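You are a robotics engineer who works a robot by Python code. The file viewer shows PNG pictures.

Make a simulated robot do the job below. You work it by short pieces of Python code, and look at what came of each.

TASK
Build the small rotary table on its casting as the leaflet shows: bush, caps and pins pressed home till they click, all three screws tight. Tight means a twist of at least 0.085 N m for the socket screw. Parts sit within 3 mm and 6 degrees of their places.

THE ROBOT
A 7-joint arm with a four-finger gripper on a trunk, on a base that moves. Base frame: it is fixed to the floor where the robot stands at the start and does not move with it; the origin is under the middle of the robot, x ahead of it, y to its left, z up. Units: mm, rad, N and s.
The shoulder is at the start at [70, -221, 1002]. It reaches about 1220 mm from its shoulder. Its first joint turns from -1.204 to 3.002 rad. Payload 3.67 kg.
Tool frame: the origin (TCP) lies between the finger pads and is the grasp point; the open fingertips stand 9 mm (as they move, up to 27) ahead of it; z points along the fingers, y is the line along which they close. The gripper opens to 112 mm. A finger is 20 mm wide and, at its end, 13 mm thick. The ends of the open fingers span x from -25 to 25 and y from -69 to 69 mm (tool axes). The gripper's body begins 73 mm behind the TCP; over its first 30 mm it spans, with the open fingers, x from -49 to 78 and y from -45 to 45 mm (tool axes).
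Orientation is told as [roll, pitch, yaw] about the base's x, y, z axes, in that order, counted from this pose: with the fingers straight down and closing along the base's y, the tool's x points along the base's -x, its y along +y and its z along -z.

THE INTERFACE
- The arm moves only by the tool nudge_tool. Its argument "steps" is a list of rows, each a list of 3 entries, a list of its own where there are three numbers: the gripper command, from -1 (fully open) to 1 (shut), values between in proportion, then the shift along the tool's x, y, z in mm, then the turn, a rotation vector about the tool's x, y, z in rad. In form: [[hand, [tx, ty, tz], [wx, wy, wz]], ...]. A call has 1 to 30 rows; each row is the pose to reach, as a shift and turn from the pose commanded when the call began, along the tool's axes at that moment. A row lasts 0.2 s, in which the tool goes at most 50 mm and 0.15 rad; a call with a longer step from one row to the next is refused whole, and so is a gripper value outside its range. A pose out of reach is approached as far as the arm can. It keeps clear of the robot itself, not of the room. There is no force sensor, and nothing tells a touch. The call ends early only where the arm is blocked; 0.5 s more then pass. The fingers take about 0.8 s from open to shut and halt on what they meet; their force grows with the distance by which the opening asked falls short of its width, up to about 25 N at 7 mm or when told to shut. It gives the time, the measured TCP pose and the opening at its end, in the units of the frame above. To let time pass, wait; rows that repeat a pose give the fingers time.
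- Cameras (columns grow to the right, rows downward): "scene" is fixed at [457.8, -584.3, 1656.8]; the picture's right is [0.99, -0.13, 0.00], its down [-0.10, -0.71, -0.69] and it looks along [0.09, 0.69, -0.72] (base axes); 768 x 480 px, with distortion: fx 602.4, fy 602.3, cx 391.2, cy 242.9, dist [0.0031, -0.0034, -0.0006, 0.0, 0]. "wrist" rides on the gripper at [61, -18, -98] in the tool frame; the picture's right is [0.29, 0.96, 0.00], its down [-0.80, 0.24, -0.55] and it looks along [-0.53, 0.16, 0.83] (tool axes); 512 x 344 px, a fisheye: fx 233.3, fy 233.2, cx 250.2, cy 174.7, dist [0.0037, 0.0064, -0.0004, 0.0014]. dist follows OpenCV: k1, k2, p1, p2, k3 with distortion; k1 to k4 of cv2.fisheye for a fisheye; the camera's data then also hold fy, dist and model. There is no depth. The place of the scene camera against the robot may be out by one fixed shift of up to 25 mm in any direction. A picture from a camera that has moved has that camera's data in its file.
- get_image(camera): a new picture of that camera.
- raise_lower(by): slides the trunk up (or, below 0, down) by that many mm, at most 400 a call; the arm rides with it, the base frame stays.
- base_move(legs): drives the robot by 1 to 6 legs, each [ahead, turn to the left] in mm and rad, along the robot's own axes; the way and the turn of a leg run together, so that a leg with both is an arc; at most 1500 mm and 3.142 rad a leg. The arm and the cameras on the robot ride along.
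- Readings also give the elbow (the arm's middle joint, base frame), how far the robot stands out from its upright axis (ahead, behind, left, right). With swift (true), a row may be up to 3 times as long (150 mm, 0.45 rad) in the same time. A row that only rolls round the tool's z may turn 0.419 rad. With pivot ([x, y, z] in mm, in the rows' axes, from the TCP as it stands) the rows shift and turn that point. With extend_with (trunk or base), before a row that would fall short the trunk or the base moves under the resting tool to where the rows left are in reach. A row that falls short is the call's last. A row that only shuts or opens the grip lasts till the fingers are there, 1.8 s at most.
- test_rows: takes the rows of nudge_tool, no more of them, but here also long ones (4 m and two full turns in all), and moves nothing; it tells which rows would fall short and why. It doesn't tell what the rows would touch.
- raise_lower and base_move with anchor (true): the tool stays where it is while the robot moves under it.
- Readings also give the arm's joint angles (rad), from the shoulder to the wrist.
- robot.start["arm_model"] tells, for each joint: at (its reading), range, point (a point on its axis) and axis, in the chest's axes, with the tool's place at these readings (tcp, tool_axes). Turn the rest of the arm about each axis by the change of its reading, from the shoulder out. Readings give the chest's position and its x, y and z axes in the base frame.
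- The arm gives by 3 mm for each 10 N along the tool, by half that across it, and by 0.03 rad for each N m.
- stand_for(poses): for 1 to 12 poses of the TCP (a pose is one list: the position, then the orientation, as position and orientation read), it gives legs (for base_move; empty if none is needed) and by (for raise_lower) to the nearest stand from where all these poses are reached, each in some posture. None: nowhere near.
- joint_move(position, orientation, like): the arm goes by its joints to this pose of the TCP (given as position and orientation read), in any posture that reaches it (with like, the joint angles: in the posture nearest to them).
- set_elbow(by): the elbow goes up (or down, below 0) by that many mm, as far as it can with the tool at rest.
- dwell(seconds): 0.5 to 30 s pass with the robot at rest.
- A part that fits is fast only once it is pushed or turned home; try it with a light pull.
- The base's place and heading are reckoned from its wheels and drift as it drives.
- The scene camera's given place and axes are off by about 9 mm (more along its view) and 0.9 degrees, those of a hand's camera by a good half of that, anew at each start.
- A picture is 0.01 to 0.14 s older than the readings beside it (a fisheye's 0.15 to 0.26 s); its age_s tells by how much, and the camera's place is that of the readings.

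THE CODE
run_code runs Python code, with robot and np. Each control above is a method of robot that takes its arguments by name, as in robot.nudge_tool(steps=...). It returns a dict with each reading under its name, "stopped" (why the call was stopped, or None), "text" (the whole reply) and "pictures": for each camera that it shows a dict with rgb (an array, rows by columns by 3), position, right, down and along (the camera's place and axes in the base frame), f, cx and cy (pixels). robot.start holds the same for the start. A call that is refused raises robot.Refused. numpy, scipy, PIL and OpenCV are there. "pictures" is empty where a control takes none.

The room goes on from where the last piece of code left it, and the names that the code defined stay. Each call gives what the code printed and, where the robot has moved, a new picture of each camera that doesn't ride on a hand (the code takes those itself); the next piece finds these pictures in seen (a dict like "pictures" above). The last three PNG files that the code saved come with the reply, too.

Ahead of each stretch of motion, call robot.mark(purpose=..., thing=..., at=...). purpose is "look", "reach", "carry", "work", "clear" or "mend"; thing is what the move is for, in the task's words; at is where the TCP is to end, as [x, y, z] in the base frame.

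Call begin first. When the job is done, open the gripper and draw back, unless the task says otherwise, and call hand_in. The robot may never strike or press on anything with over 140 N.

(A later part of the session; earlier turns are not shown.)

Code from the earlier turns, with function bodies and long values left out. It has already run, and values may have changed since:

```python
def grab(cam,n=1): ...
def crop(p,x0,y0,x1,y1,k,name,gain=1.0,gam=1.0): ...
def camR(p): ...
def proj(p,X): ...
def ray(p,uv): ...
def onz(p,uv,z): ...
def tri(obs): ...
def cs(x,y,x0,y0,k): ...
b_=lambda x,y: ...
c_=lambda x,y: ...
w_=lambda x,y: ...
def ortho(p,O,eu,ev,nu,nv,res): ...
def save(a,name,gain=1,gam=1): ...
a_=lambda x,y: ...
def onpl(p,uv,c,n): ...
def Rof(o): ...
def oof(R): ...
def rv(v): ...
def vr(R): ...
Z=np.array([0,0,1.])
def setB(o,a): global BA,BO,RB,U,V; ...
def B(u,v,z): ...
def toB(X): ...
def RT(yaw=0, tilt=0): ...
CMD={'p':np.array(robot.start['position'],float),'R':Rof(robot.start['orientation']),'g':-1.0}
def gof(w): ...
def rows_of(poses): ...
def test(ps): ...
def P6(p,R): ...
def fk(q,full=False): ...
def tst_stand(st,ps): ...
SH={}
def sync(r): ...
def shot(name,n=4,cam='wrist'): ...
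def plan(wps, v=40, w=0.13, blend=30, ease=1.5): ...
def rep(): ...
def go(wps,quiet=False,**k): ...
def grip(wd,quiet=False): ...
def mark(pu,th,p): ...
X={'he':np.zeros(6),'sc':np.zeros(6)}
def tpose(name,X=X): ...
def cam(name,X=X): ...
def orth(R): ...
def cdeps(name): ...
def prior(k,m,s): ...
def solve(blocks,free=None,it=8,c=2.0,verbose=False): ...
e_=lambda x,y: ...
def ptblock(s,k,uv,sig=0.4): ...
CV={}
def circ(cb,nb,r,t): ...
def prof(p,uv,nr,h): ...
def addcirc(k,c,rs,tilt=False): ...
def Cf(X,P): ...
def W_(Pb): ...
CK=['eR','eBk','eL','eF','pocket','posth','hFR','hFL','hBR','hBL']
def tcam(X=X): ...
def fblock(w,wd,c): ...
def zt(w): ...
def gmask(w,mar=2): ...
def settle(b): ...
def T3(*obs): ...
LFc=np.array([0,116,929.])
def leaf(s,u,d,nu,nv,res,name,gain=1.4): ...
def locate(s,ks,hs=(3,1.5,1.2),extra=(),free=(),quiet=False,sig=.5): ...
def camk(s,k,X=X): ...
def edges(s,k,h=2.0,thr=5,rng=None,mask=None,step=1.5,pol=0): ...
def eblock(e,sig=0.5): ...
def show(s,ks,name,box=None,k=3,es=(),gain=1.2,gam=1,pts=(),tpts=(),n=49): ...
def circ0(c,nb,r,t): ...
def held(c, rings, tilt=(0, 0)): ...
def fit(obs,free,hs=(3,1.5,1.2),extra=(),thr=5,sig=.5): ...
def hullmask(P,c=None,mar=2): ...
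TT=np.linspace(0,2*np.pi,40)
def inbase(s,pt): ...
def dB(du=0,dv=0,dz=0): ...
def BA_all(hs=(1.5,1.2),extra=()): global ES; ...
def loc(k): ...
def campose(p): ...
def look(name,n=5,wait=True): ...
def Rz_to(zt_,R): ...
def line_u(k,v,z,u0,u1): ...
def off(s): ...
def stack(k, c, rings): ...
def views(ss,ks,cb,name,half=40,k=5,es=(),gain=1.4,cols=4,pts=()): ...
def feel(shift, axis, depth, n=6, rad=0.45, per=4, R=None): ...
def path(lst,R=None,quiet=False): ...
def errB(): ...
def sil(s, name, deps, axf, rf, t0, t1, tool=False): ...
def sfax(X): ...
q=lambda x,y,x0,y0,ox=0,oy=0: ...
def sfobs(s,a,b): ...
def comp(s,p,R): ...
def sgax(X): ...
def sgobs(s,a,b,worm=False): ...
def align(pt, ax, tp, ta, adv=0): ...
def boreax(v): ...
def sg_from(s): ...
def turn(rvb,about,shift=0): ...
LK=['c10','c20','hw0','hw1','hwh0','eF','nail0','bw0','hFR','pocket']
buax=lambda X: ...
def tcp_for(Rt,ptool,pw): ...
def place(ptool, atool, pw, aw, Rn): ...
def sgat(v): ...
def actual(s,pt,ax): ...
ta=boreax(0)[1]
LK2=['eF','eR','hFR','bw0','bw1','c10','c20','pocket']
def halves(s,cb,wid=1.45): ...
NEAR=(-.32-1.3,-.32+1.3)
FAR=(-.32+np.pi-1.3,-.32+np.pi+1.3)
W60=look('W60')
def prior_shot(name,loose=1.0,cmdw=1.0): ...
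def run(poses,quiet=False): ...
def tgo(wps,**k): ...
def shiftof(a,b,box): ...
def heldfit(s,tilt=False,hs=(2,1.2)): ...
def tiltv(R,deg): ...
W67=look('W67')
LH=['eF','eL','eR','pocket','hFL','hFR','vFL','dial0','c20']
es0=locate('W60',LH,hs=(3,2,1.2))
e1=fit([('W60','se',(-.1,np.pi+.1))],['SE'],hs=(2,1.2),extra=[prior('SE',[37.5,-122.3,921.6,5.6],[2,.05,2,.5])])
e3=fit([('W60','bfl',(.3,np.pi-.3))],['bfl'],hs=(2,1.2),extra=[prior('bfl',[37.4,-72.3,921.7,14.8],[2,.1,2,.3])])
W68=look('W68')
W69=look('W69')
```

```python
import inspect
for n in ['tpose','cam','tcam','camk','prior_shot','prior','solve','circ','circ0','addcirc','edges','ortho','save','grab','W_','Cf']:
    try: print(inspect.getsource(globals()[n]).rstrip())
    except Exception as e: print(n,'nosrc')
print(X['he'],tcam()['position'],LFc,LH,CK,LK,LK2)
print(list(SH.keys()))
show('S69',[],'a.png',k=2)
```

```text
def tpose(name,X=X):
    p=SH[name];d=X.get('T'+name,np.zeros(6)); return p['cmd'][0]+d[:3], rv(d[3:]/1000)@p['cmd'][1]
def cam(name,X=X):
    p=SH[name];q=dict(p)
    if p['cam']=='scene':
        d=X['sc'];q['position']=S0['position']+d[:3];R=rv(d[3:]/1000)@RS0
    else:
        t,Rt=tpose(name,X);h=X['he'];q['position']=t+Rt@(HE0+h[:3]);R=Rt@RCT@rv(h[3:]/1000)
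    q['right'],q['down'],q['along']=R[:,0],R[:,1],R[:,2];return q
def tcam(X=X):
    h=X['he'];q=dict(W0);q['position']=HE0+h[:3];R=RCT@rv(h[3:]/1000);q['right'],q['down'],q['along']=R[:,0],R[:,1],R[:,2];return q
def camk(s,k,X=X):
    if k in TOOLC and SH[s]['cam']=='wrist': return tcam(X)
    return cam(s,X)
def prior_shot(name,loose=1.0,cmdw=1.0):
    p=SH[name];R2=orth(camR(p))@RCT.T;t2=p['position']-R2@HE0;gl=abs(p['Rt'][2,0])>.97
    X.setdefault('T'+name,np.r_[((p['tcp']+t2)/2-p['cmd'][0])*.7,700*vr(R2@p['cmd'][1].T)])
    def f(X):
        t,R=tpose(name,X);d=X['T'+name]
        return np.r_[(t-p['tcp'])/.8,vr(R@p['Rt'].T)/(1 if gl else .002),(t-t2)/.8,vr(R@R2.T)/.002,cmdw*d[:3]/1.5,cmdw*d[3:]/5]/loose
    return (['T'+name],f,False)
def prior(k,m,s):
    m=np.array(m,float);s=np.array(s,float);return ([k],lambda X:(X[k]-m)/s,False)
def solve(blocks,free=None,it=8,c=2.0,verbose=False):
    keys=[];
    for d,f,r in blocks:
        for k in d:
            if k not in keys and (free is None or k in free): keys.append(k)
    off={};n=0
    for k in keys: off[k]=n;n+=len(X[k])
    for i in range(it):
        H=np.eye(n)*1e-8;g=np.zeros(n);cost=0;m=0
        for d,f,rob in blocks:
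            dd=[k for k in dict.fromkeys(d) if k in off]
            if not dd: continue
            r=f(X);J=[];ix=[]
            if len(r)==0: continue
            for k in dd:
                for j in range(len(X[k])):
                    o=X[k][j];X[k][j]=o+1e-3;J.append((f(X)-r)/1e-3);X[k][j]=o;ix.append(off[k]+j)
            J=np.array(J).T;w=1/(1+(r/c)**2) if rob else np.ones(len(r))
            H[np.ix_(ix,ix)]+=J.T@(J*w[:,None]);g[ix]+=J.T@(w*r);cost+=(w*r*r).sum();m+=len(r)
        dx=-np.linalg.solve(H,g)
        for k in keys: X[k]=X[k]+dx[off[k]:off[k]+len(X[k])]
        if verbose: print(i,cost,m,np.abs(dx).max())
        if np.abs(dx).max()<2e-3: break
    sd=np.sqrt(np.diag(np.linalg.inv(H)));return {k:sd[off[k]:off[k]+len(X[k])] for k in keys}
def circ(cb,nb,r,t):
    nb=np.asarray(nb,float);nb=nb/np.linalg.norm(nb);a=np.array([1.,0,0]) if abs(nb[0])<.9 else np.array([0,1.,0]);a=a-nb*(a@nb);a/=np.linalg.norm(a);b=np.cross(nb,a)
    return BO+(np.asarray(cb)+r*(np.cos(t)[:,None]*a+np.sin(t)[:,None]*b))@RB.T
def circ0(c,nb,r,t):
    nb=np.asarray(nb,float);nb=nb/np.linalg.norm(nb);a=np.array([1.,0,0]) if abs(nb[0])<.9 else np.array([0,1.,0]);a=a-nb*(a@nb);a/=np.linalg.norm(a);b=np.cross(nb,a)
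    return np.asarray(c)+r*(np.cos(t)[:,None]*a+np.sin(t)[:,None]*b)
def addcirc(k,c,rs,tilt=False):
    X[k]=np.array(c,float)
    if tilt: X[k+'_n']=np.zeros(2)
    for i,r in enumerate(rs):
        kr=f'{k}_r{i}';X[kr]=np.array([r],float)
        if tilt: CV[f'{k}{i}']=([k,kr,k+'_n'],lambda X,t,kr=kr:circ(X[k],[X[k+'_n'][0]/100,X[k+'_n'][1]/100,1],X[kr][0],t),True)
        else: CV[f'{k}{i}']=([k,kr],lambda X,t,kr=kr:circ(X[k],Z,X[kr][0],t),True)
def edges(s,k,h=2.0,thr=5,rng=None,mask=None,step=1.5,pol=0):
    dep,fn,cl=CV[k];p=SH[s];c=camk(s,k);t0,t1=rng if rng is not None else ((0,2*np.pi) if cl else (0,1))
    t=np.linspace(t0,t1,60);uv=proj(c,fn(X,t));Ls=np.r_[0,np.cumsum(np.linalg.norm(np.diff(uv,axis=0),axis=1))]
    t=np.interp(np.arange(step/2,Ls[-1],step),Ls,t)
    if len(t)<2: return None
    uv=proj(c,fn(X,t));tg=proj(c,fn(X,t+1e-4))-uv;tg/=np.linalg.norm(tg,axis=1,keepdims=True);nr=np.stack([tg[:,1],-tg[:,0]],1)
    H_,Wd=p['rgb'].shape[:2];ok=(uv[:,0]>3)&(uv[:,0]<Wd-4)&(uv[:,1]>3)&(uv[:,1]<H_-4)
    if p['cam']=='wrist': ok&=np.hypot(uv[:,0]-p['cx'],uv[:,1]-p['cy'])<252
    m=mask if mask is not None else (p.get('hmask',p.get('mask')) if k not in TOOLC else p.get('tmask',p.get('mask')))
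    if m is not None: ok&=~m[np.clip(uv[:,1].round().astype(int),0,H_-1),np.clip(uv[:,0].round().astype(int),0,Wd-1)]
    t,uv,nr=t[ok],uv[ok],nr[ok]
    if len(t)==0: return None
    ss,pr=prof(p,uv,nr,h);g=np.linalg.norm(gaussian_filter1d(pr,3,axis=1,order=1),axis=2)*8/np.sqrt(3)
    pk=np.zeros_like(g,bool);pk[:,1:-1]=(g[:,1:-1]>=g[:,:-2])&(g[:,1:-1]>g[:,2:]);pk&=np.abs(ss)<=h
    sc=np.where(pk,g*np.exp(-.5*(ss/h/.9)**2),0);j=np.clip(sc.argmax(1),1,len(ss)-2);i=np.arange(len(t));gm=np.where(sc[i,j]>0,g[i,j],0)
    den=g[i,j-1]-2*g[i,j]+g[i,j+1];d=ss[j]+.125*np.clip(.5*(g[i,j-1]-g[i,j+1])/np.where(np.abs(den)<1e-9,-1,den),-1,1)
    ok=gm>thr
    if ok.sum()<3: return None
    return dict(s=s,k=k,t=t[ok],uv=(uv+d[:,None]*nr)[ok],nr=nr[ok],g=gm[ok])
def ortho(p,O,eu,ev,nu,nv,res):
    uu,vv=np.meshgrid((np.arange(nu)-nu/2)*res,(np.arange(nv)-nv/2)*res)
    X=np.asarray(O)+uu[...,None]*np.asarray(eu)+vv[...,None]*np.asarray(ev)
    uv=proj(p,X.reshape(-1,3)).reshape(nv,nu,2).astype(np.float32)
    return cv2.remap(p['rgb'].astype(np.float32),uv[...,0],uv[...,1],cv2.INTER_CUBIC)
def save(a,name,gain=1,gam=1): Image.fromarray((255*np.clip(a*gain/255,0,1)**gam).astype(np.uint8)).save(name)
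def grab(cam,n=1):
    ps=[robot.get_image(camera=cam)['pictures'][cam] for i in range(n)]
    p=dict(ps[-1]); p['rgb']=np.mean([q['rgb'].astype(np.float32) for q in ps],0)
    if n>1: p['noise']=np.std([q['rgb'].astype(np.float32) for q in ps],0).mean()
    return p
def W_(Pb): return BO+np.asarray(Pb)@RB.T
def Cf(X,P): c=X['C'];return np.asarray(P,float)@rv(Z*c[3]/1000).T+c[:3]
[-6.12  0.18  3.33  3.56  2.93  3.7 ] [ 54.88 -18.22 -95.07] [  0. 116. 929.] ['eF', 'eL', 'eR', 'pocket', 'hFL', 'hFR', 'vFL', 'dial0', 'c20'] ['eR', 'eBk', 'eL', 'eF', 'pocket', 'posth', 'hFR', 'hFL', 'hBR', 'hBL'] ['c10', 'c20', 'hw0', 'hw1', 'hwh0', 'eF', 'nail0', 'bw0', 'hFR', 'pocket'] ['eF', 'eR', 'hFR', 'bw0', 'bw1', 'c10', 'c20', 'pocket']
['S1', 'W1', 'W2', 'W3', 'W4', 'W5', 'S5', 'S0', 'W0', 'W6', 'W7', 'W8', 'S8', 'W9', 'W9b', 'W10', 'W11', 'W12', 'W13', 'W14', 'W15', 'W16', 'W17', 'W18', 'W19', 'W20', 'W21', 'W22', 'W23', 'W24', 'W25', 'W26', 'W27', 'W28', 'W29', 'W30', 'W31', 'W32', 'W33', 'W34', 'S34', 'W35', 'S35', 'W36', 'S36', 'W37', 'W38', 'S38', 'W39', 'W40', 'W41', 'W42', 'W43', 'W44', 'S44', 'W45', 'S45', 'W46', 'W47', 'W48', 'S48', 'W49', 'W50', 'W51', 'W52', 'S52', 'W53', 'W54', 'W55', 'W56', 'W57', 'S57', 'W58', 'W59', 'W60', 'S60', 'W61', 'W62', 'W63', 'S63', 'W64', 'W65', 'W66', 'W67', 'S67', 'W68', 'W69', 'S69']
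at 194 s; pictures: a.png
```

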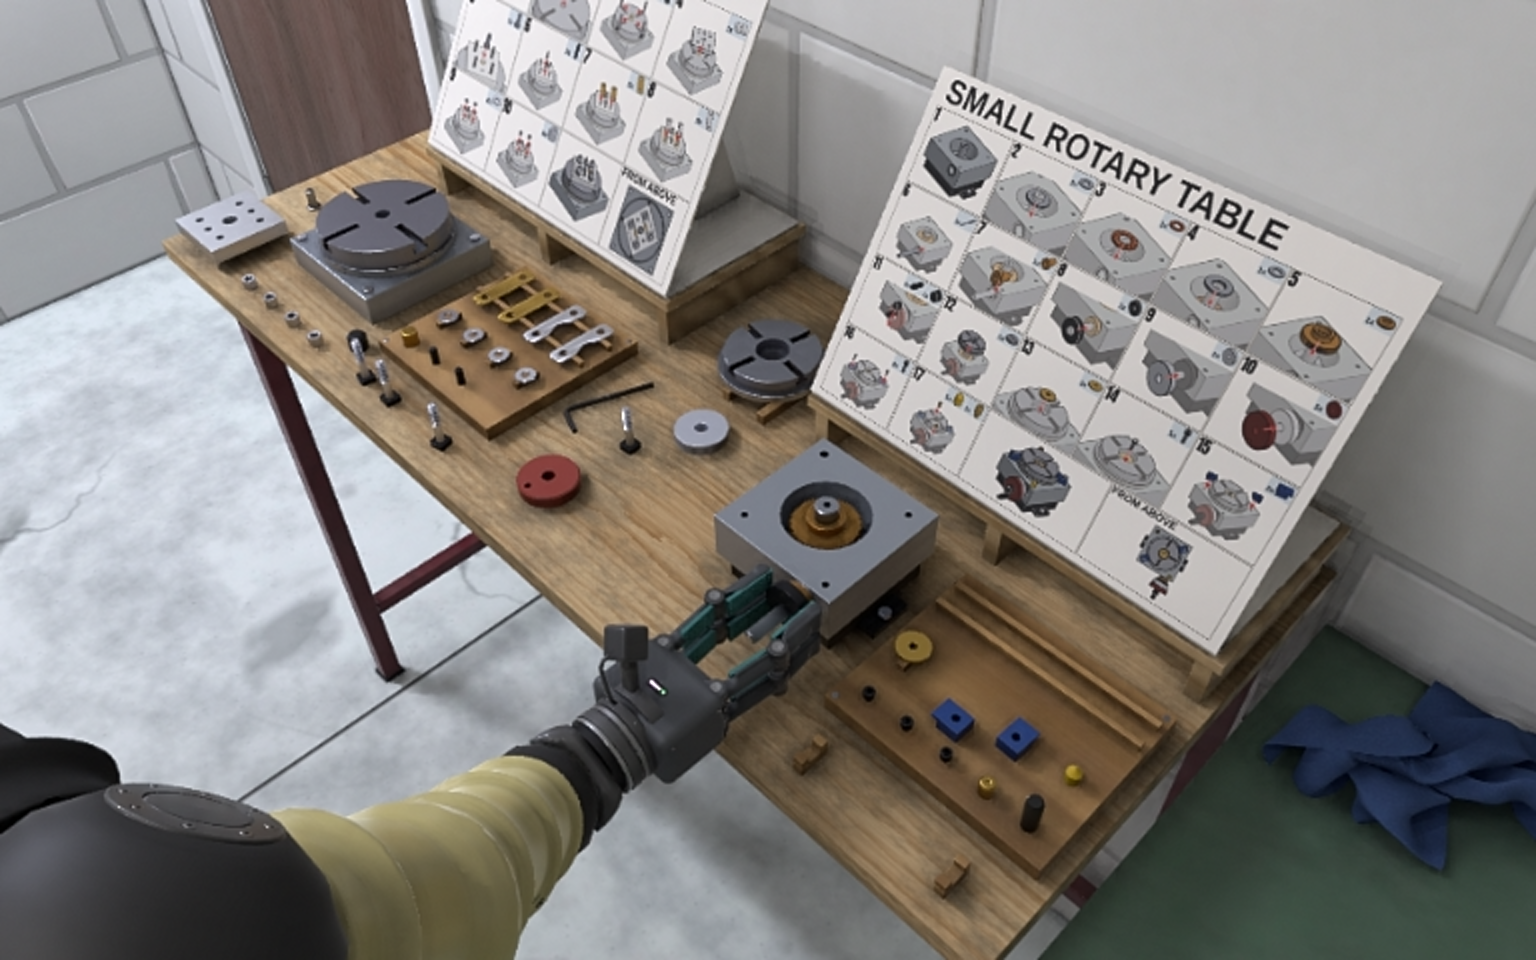

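```python
Rh=CMD['R'].copy()
mark('clear','black collar',B(37.5,-130,930))
run([(dB(0,-2,0),Rh,gof(68))],True)
go([(B(37.5,-130,928),Rh,68,15)],ease=1,quiet=True)
W70=look('W70',wait=False)
Rd=RT(180,0)
pd=B(-203.3,43.7,935)
mark('reach','grey dial',B(-203.3,43.7,888.5))
tgo([(B(10,-150,975),tiltv(Rd,72),68),(B(-130,-40,1010),tiltv(Rd,25),68),(B(-203.3,40,975),Rd,68),(pd,Rd,68,25)],v=45,w=.14,blend=45)
W71=look('W71')
es=locate('W71',['dial0','dial1','hw0','hw1','hwh0','eL','pocket','hFL','hBL'])
show('W71',['dial0','dial1','hw0','hw1','hwh0','eL','pocket','hFL','hBL'],'a.png',k=3,es=es)
show('W70',[],'b.png',k=3)
```

```text
t 200.5 cmd [-203.3   43.7  935. ] err [-1.59  0.59  1.  ] mrad [-2.  1.  2.] open 68.2 q [ 2.28 -0.08 -0.31  1.71  0.47 -0.67  2.69]
W71 tcp [-205.49   45.71  935.5 ] d [-2.19  2.01  0.5 ] mrad [-2.27  5.83  6.08] sd [0.09 0.07 0.12 0.92 1.07 0.77] res 0.1698135232608649
at 201 s; pictures: scene, a.png, b.png
```

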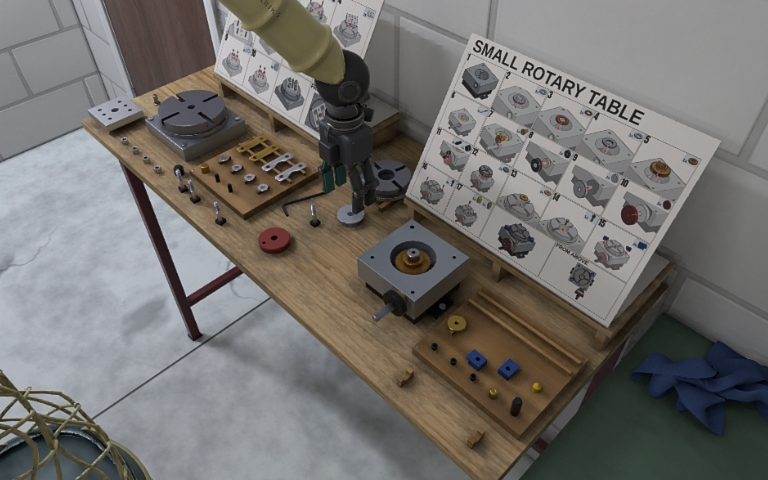

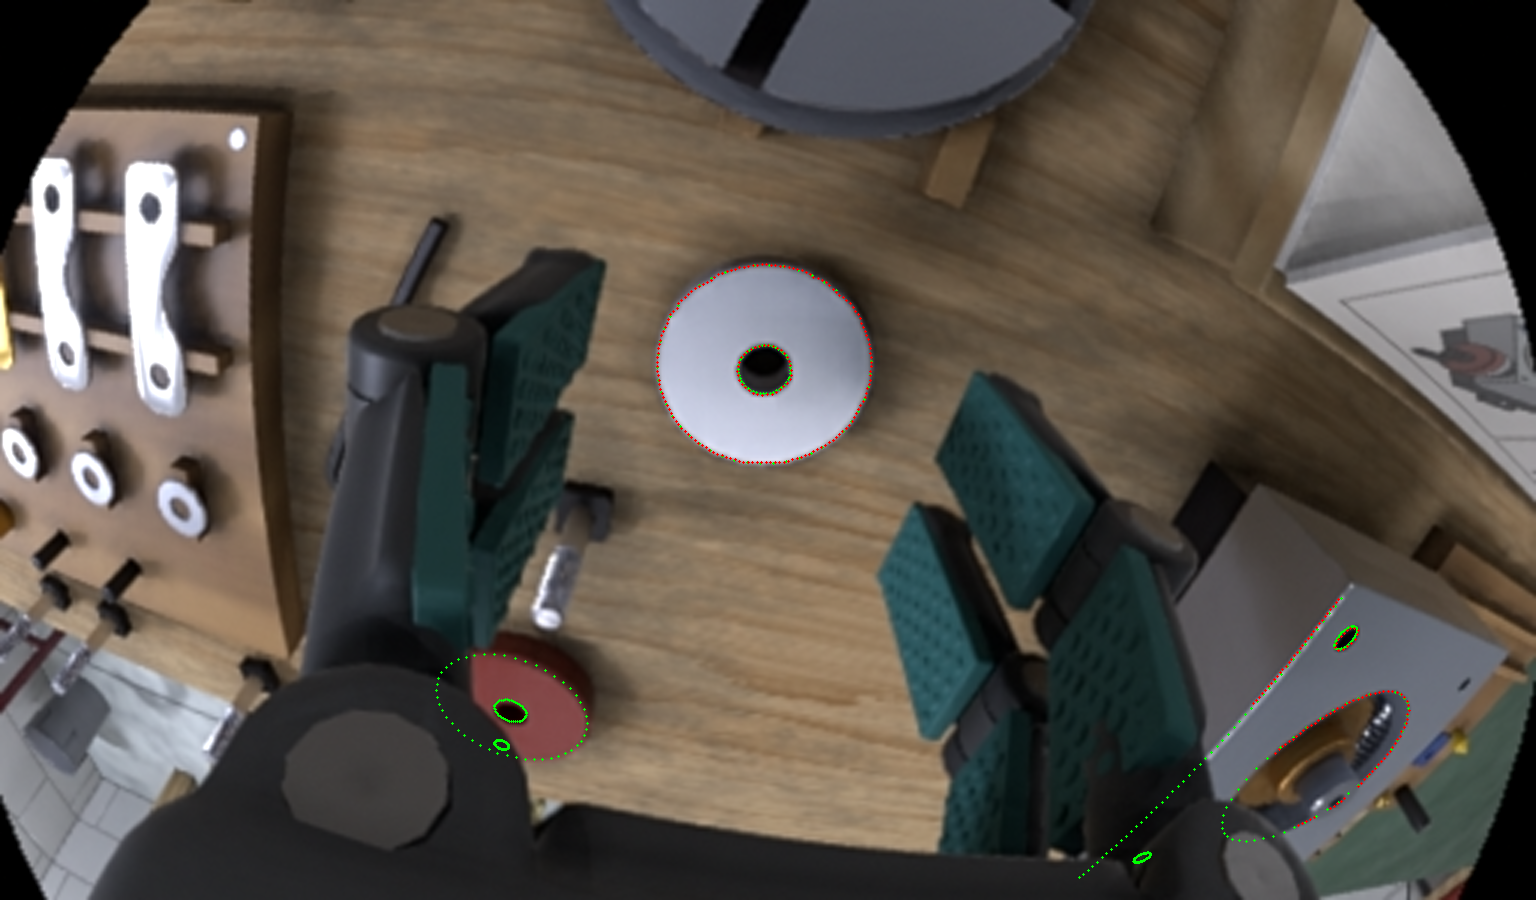

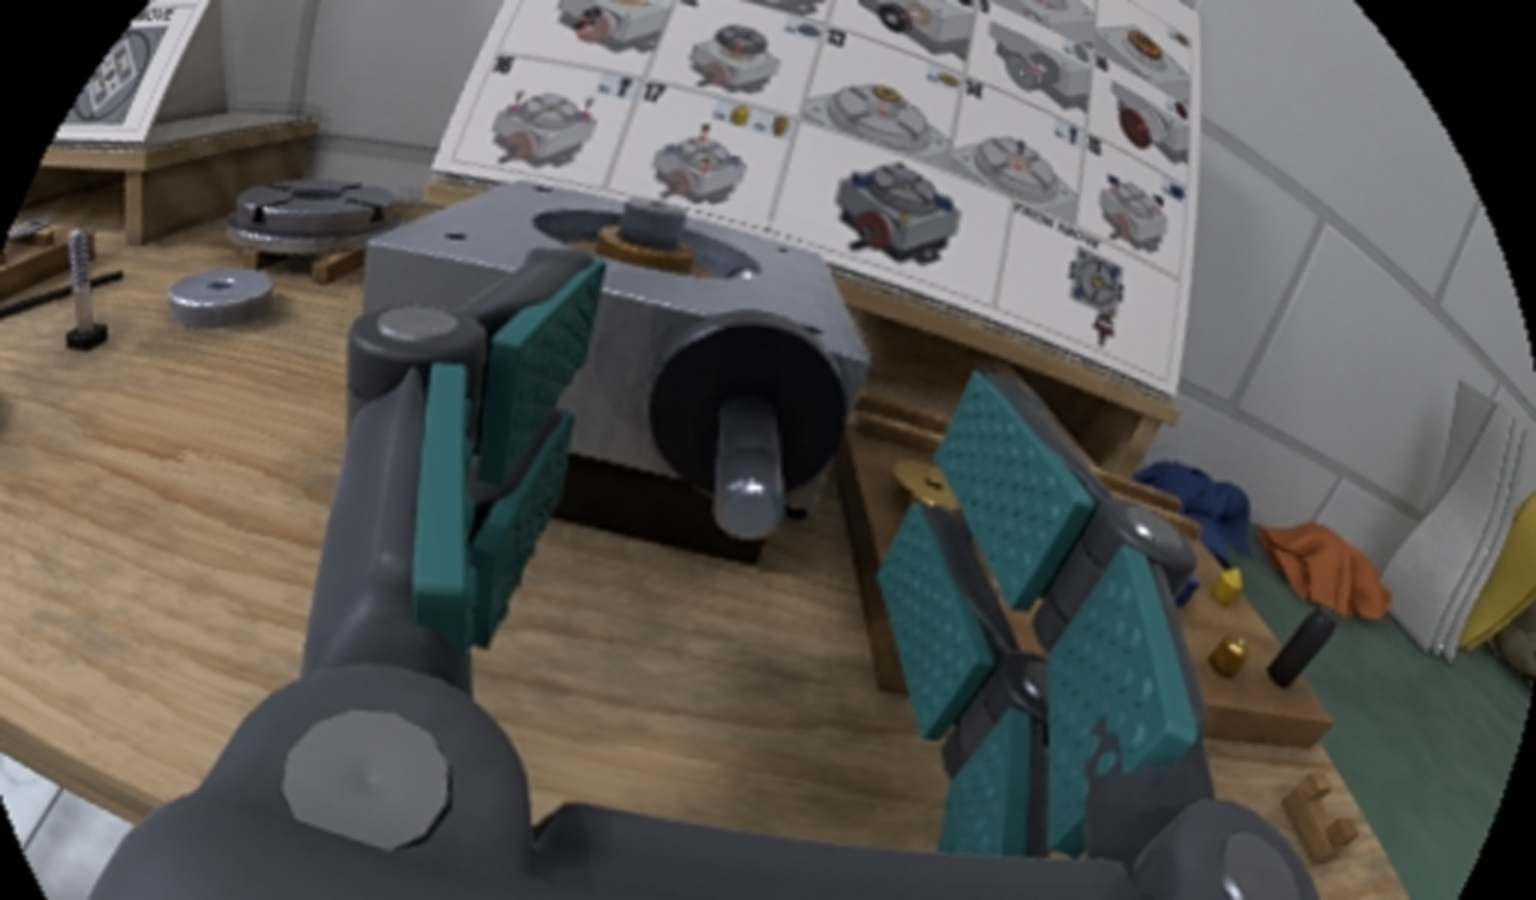

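```python
go([(B(-201.5,42.2,887.6),Rd,68,18)],ease=1.5)
grip(40)
mark('carry','grey dial',B(37.5,-113,921))
path([(0,0,4),(0,0,12),(0,0,24)])
W72=look('W72')
ks=held([0,-0.4,17.2],[(6.4,0),(26,0),(26,10.9)])
es=heldfit('W72',tilt=False)
print(X['dial_r0'],X['dial_r1'],NEAR,FAR)
show('W72',ks,'a.png',(150,50,360,240),5,es=es)
```

```text
t 203.0 cmd [-201.5   42.2  887.6] err [-1.38  2.55  0.2 ] mrad [-2.  1.  2.] open 68.2 q [ 2.22 -0.06 -0.29  1.7   0.49 -0.6   2.67]
t 204.0 cmd [-201.5   42.2  887.6] err [-2.12  0.47 -0.1 ] mrad [-2.  1.  2.] open 49.3 q [ 2.22 -0.06 -0.29  1.7   0.49 -0.6   2.67]
t 205.1 cmd [-201.5   42.2  911.6] err [-0.27  2.19 -0.2 ] mrad [-2.  1.  2.] open 49.3 q [ 2.25 -0.07 -0.3   1.71  0.49 -0.63  2.67]
fit res 0.238 {'H': ([0.78, -0.17, 16.29], [0.06, 0.04, 0.13])}
[26.02] [6.29] (-1.62, 0.98) (1.5215926535897932, 4.1215926535897935)
at 206 s; pictures: scene, a.png
```

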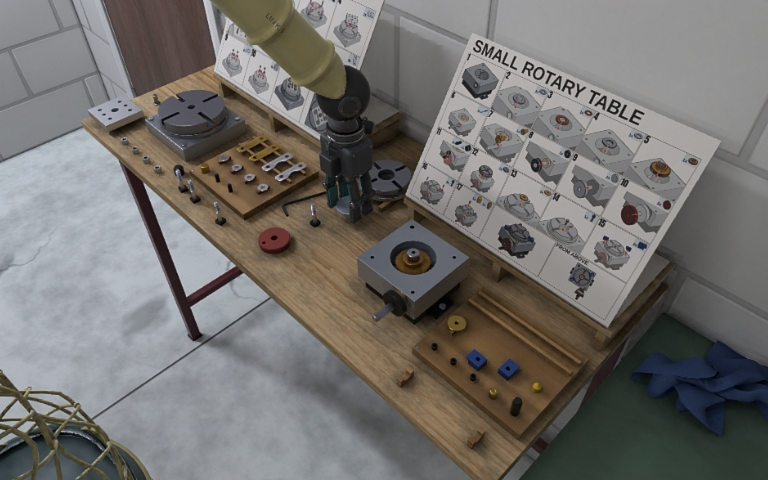

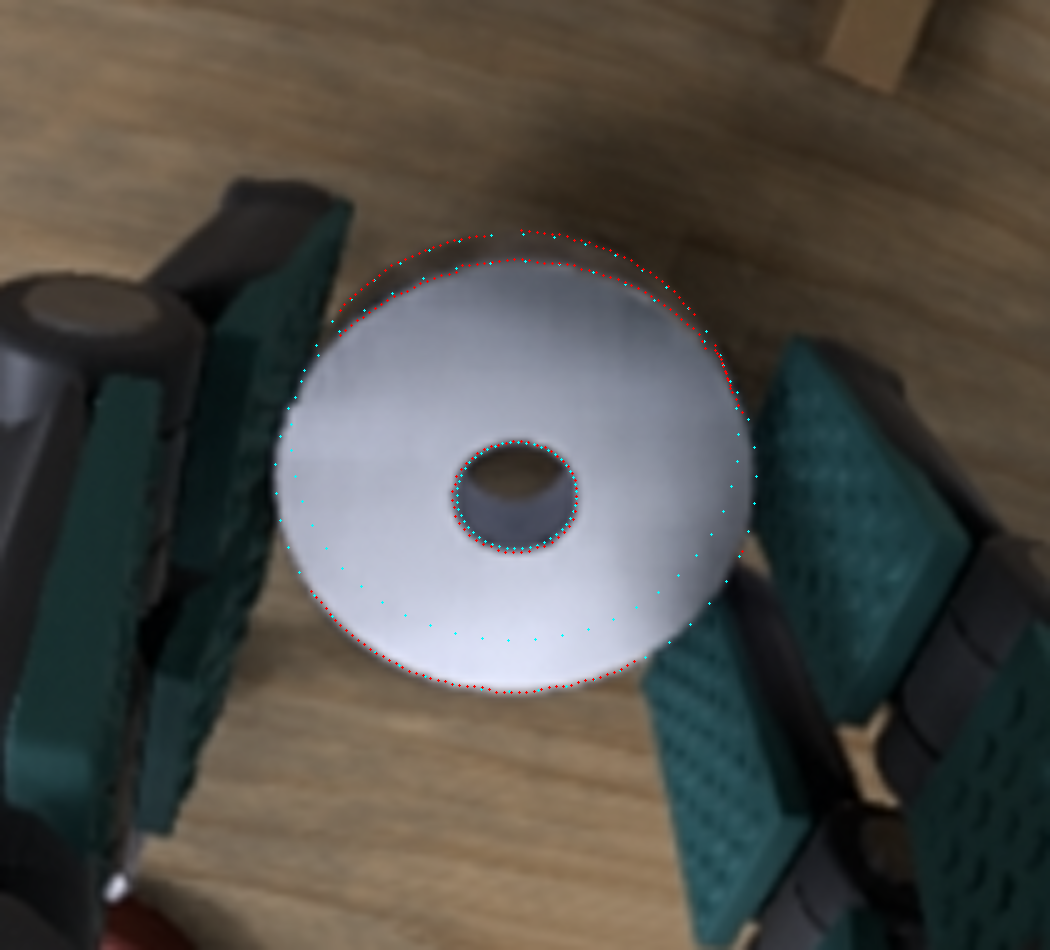

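```python
tgo([(B(-195,25,980),tiltv(Rd,5)),(B(-100,-95,995),tiltv(Rd,40)),(B(10,-178,950),tiltv(Rd,76)),(B(37.5,-174,920.3),Rh),(B(37.5,-154.5,920.3),Rh,None,12)],v=40,w=.13,blend=35)
W73=look('W73')
es=heldfit('W73')
SH['W73']['hmask']=SH['W73']['mask']|hullmask(np.vstack([CV['H1'][1](X,np.linspace(0,6.28,40)),CV['H2'][1](X,np.linspace(0,6.28,40))]))
LH=[k for k in LH if k!='dial0']
es2=locate('W73',LH)
print('hole front',inbase('W73',X['H']+[0,0,10.9]),'back',inbase('W73',X['H']))
show('W73',LH+ks+['se'],'a.png',k=3,es=es+es2)
show('W73',ks+['se'],'b.png',(215,110,295,190),10)
```

```text
t 209.2 cmd [  37.5 -154.5  920.3] err [-1.57  0.74  0.8 ] mrad [-7.  1.  4.] open 49.3 q [ 2.66  1.17 -0.59  2.24 -1.02  1.31  2.7 ]
fit res 0.165 {'H': ([0.96, -0.36, 15.99], [0.06, 0.05, 0.17])}
W73 tcp [  37.28 -154.36  920.79] d [-0.22  0.14  0.49] mrad [-16.58   2.01  -0.72] sd [0.23 0.28 0.14 0.94 0.97 1.53] res 0.3592283473483746
hole front [  36.8  -127.46  921.36] back [  36.85 -138.36  921.52]
at 210 s; pictures: scene, a.png, b.png
```

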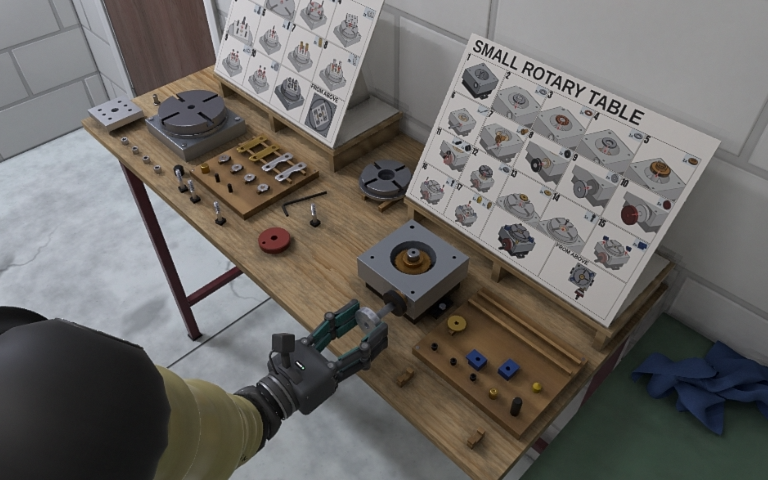

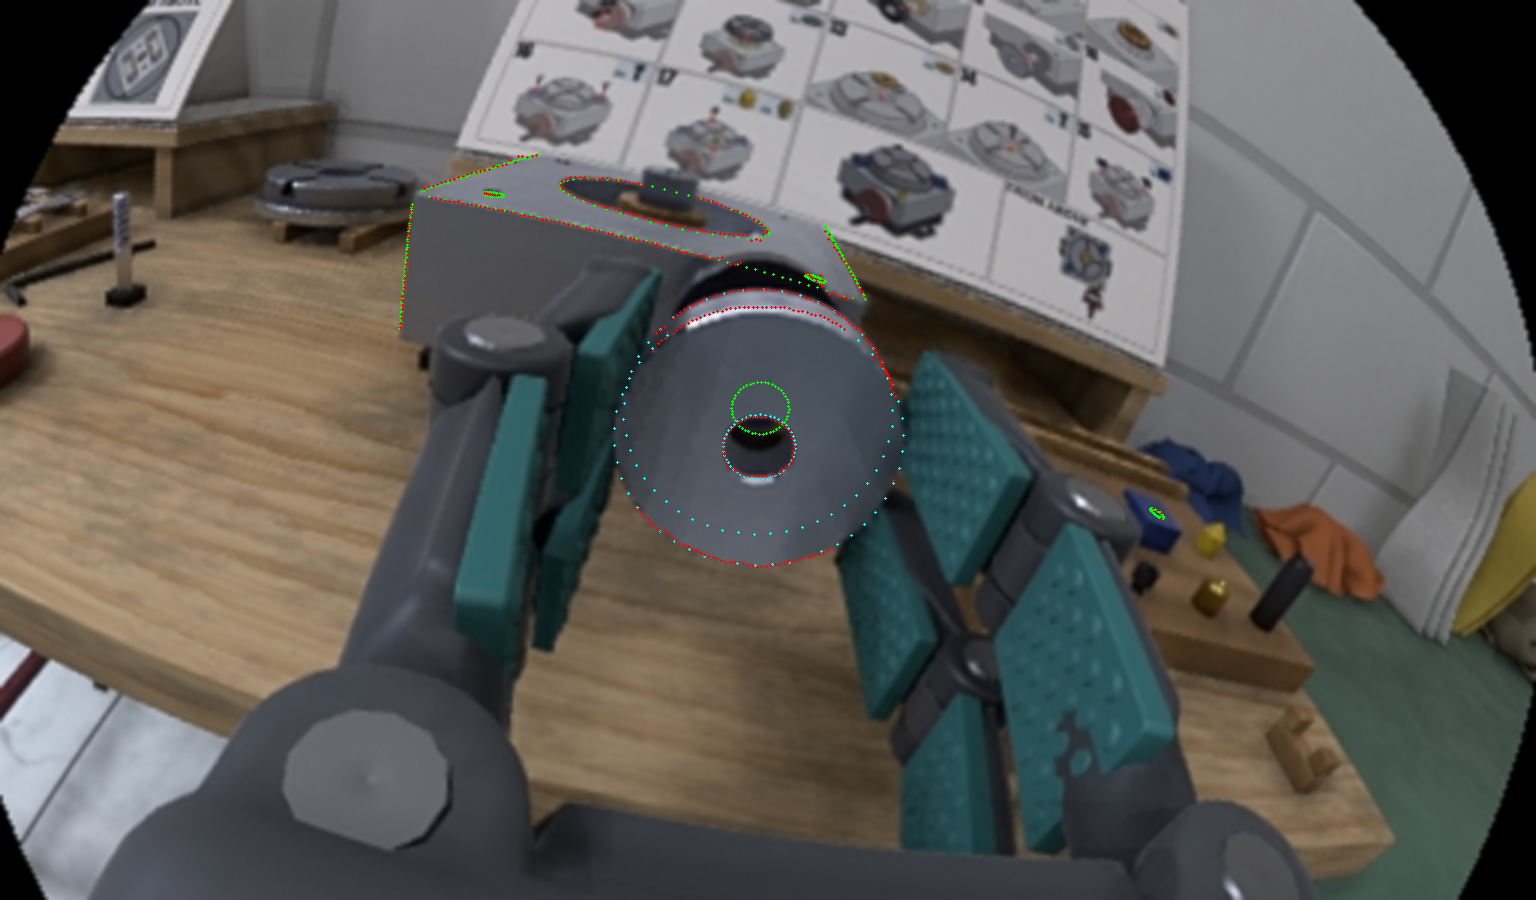

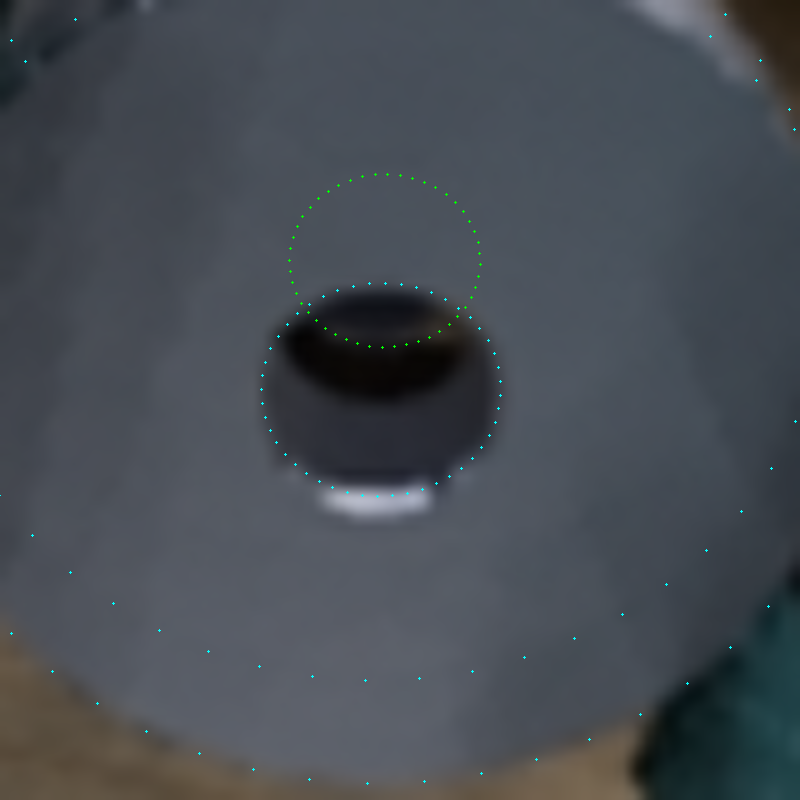

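```python
path([(0.1,2.5,.5),(0.1,5,.5),(0.1,7.5,.5),(0.1,10,.5),(0.1,12,.5)])
W74=look('W74');SH['W74']['hmask']=SH['W73']['hmask']
es=heldfit('W74');es2=locate('W74',LH)
print('hole front',inbase('W74',X['H']+[0,0,10.9]),'back',inbase('W74',X['H']))
show('W74',ks+['se'],'b.png',(195,80,315,200),7)
```

```text
t 211.0 cmd [  37.6 -142.5  920.8] err [-1.09  1.99 -0.1 ] mrad [-7.  1.  3.] open 49.3 q [ 2.65  1.18 -0.56  2.22 -1.    1.28  2.69]
fit res 0.167 {'H': ([0.88, -0.35, 16.22], [0.06, 0.05, 0.17])}
W74 tcp [  37.49 -142.22  921.74] d [-0.11  0.28  0.94] mrad [-18.08   2.12  -0.98] sd [0.21 0.27 0.13 0.92 0.91 1.52] res 0.3459711086489551
hole front [  37.02 -115.09  922.18] back [  37.06 -125.98  922.36]
at 212 s; pictures: scene, b.png
```

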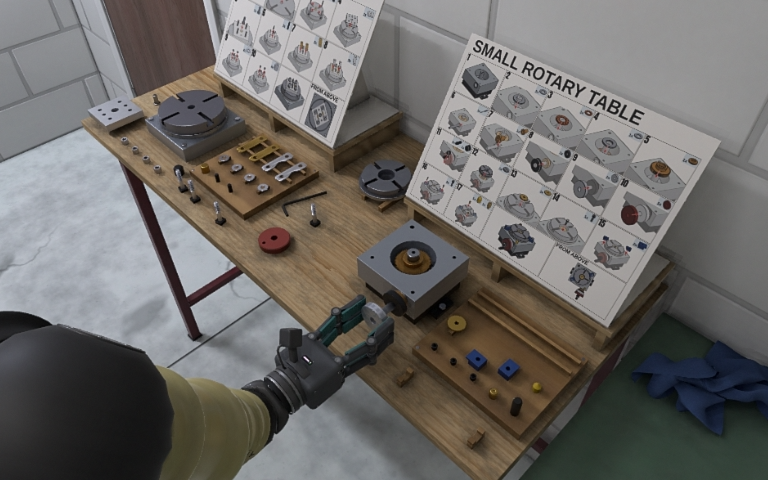

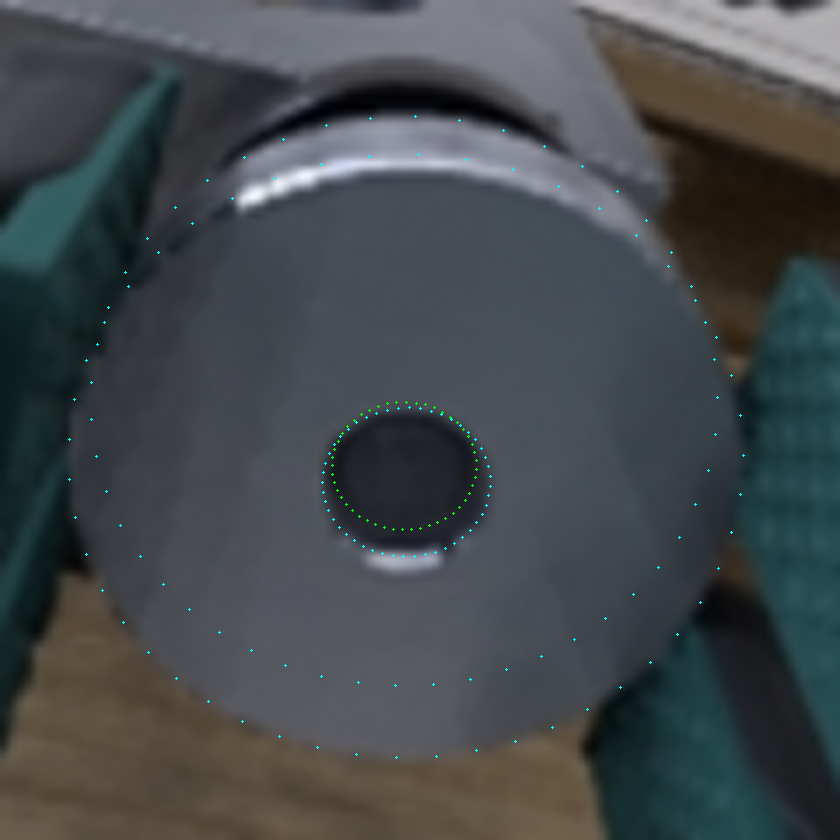

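```python
go([(dB(-0.05,33.8,-0.2),None,None,7)],ease=1.5)
W75=look('W75');SH['W75']['hmask']=SH['W73']['hmask']
es=heldfit('W75');es2=locate('W75',LH)
print('hole front',inbase('W75',X['H']+[0,0,10.9]),'back',inbase('W75',X['H']))
show('W75',LH+ks+['se'],'a.png',k=3)
S75=shot('S75',4,'scene');crop(S75,350,260,450,340,10,'b.png',1.5)
```

```text
t 213.1 cmd [  37.55 -108.7   920.6 ] err [-1.75 -2.19  0.2 ] mrad [-7.  1.  5.] open 49.3 q [ 2.63  1.21 -0.46  2.17 -0.97  1.22  2.67]
fit res 0.121 {'H': ([1.0, -0.43, 15.43], [0.06, 0.05, 0.14])}
W75 tcp [  37.39 -111.96  921.03] d [-0.16 -3.26  0.43] mrad [-15.61   1.9   -0.68] sd [0.15 0.21 0.11 0.92 0.85 1.45] res 0.3484177097712595
hole front [ 36.85 -85.62 921.68] back [ 36.9  -96.52 921.82]
at 214 s; pictures: scene, a.png, b.png
```

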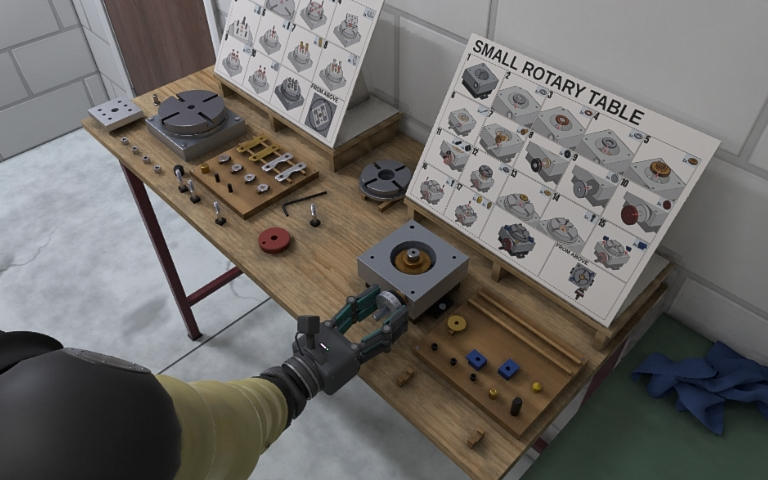

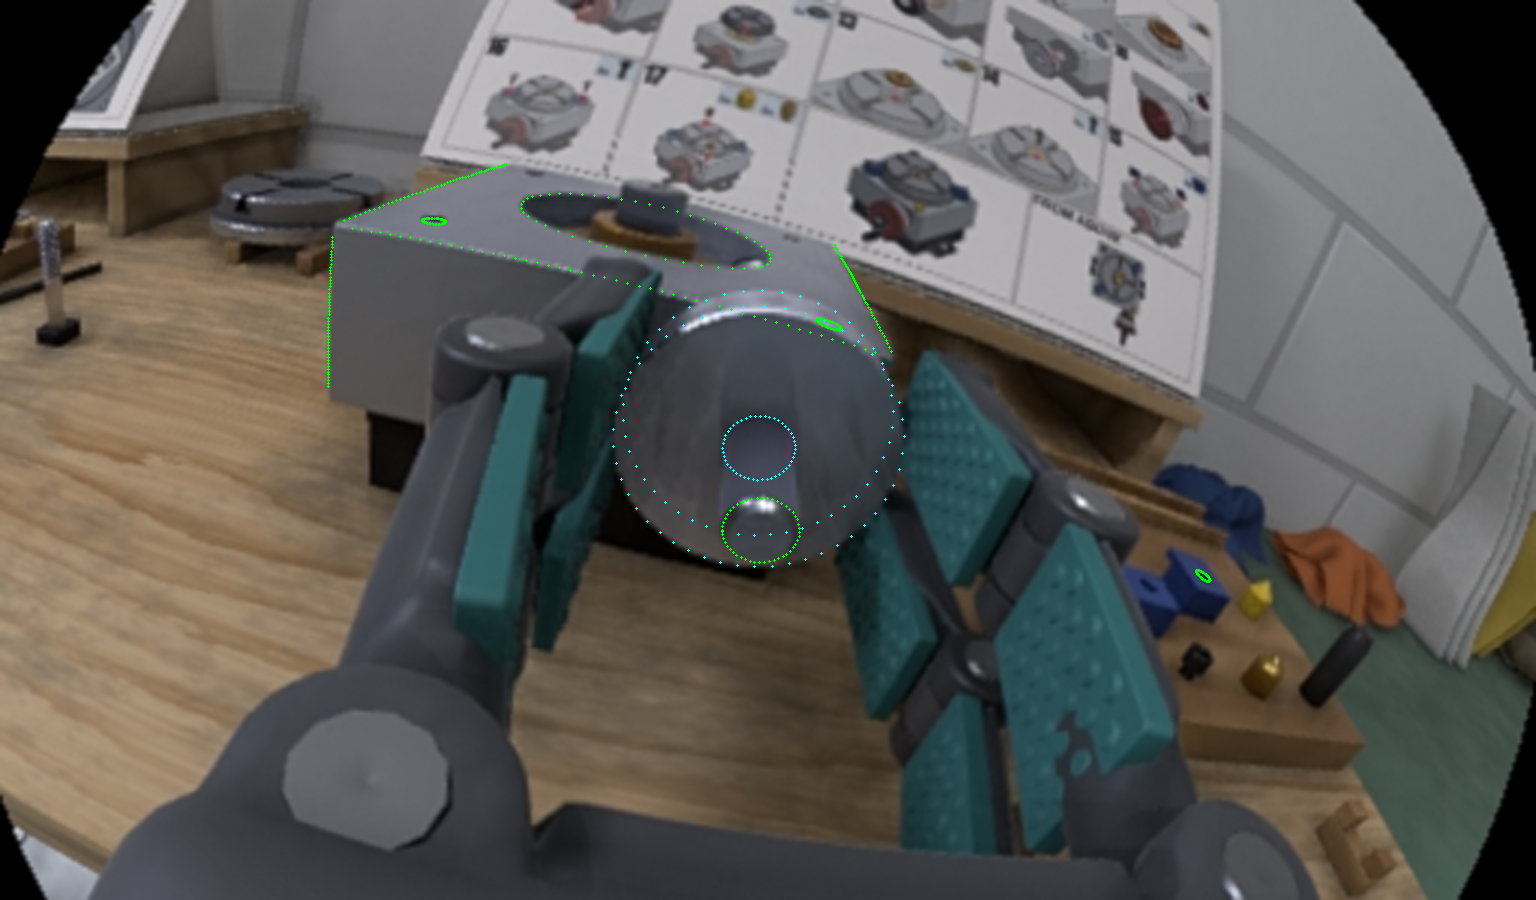

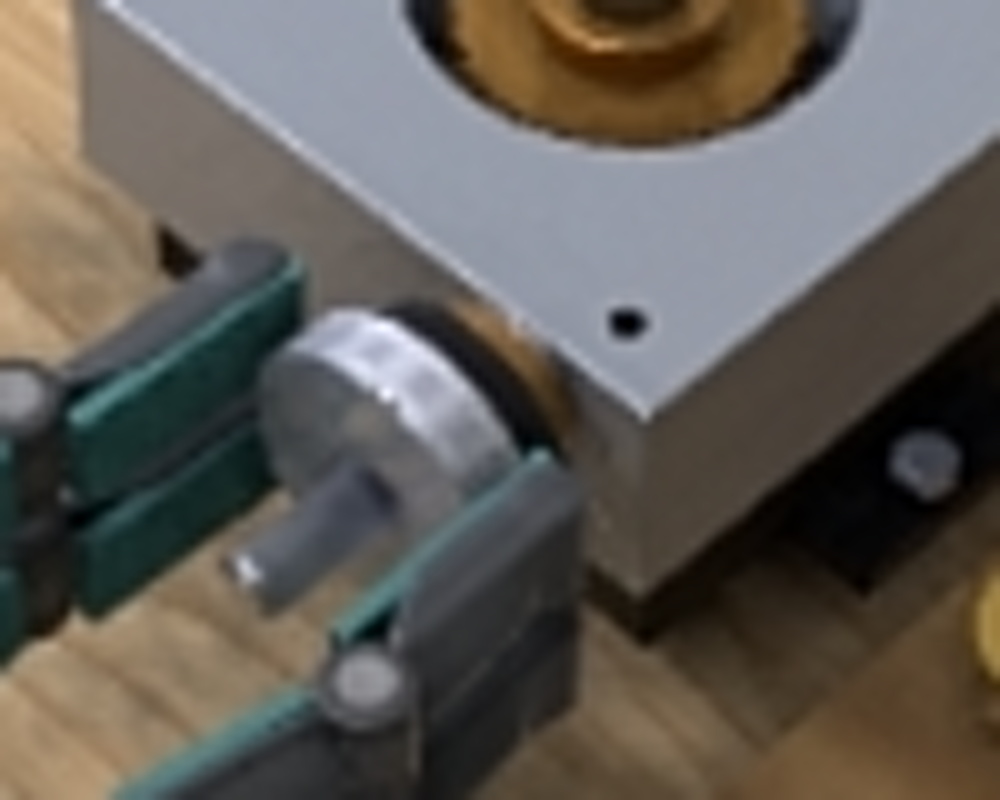

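```python
mark('clear','grey dial',B(37.5,-138,930))
run([(dB(0,-2.5,0),Rh,gof(73))],True)
Rw=RT(174.6,0)
go([(B(37.5,-138,929),Rh,73,15)],ease=1,quiet=True)
W76=look('W76',wait=False)
mark('reach','red handwheel',B(-252.6,-99.8,888))
tgo([(B(10,-160,970),tiltv(Rd,72),73),(B(-150,-120,990),tiltv(Rw,25),73),(B(-251,-101.5,965),Rw,73),(B(-251,-101.5,930),Rw,73,25)],v=45,w=.14,blend=45)
W77=look('W77')
es=locate('W77',['hw0','hw1','hwh0','eL','eF','pocket','hFL'])
show('W77',['hw0','hw1','hwh0','eL','eF','pocket','hFL'],'a.png',k=3,es=es)
S77=shot('S77',4,'scene');crop(S77,350,260,450,340,10,'b.png',1.5)
print(X['hw'],X['hw_r0'],X['hw_r1'],X['hwh'],X['hwh_r0'])
```

```text
t 219.9 cmd [-251.  -101.5  930. ] err [-1.89  0.05 -0.5 ] mrad [-4.  3.  5.] open 72.9 q [ 2.44 -0.13 -0.21  2.09  0.58 -0.44  2.69]
W77 tcp [-251.99 -101.18  930.27] d [-0.99  0.32  0.27] mrad [-3.07  2.73  5.76] sd [0.11 0.12 0.23 1.34 1.34 1.34] res 0.2845143303007307
[-252.6   -99.82  872.87] [28.06] [5.9] [-254.83 -120.79  873.46] [2.78]
at 220 s; pictures: scene, a.png, b.png
```

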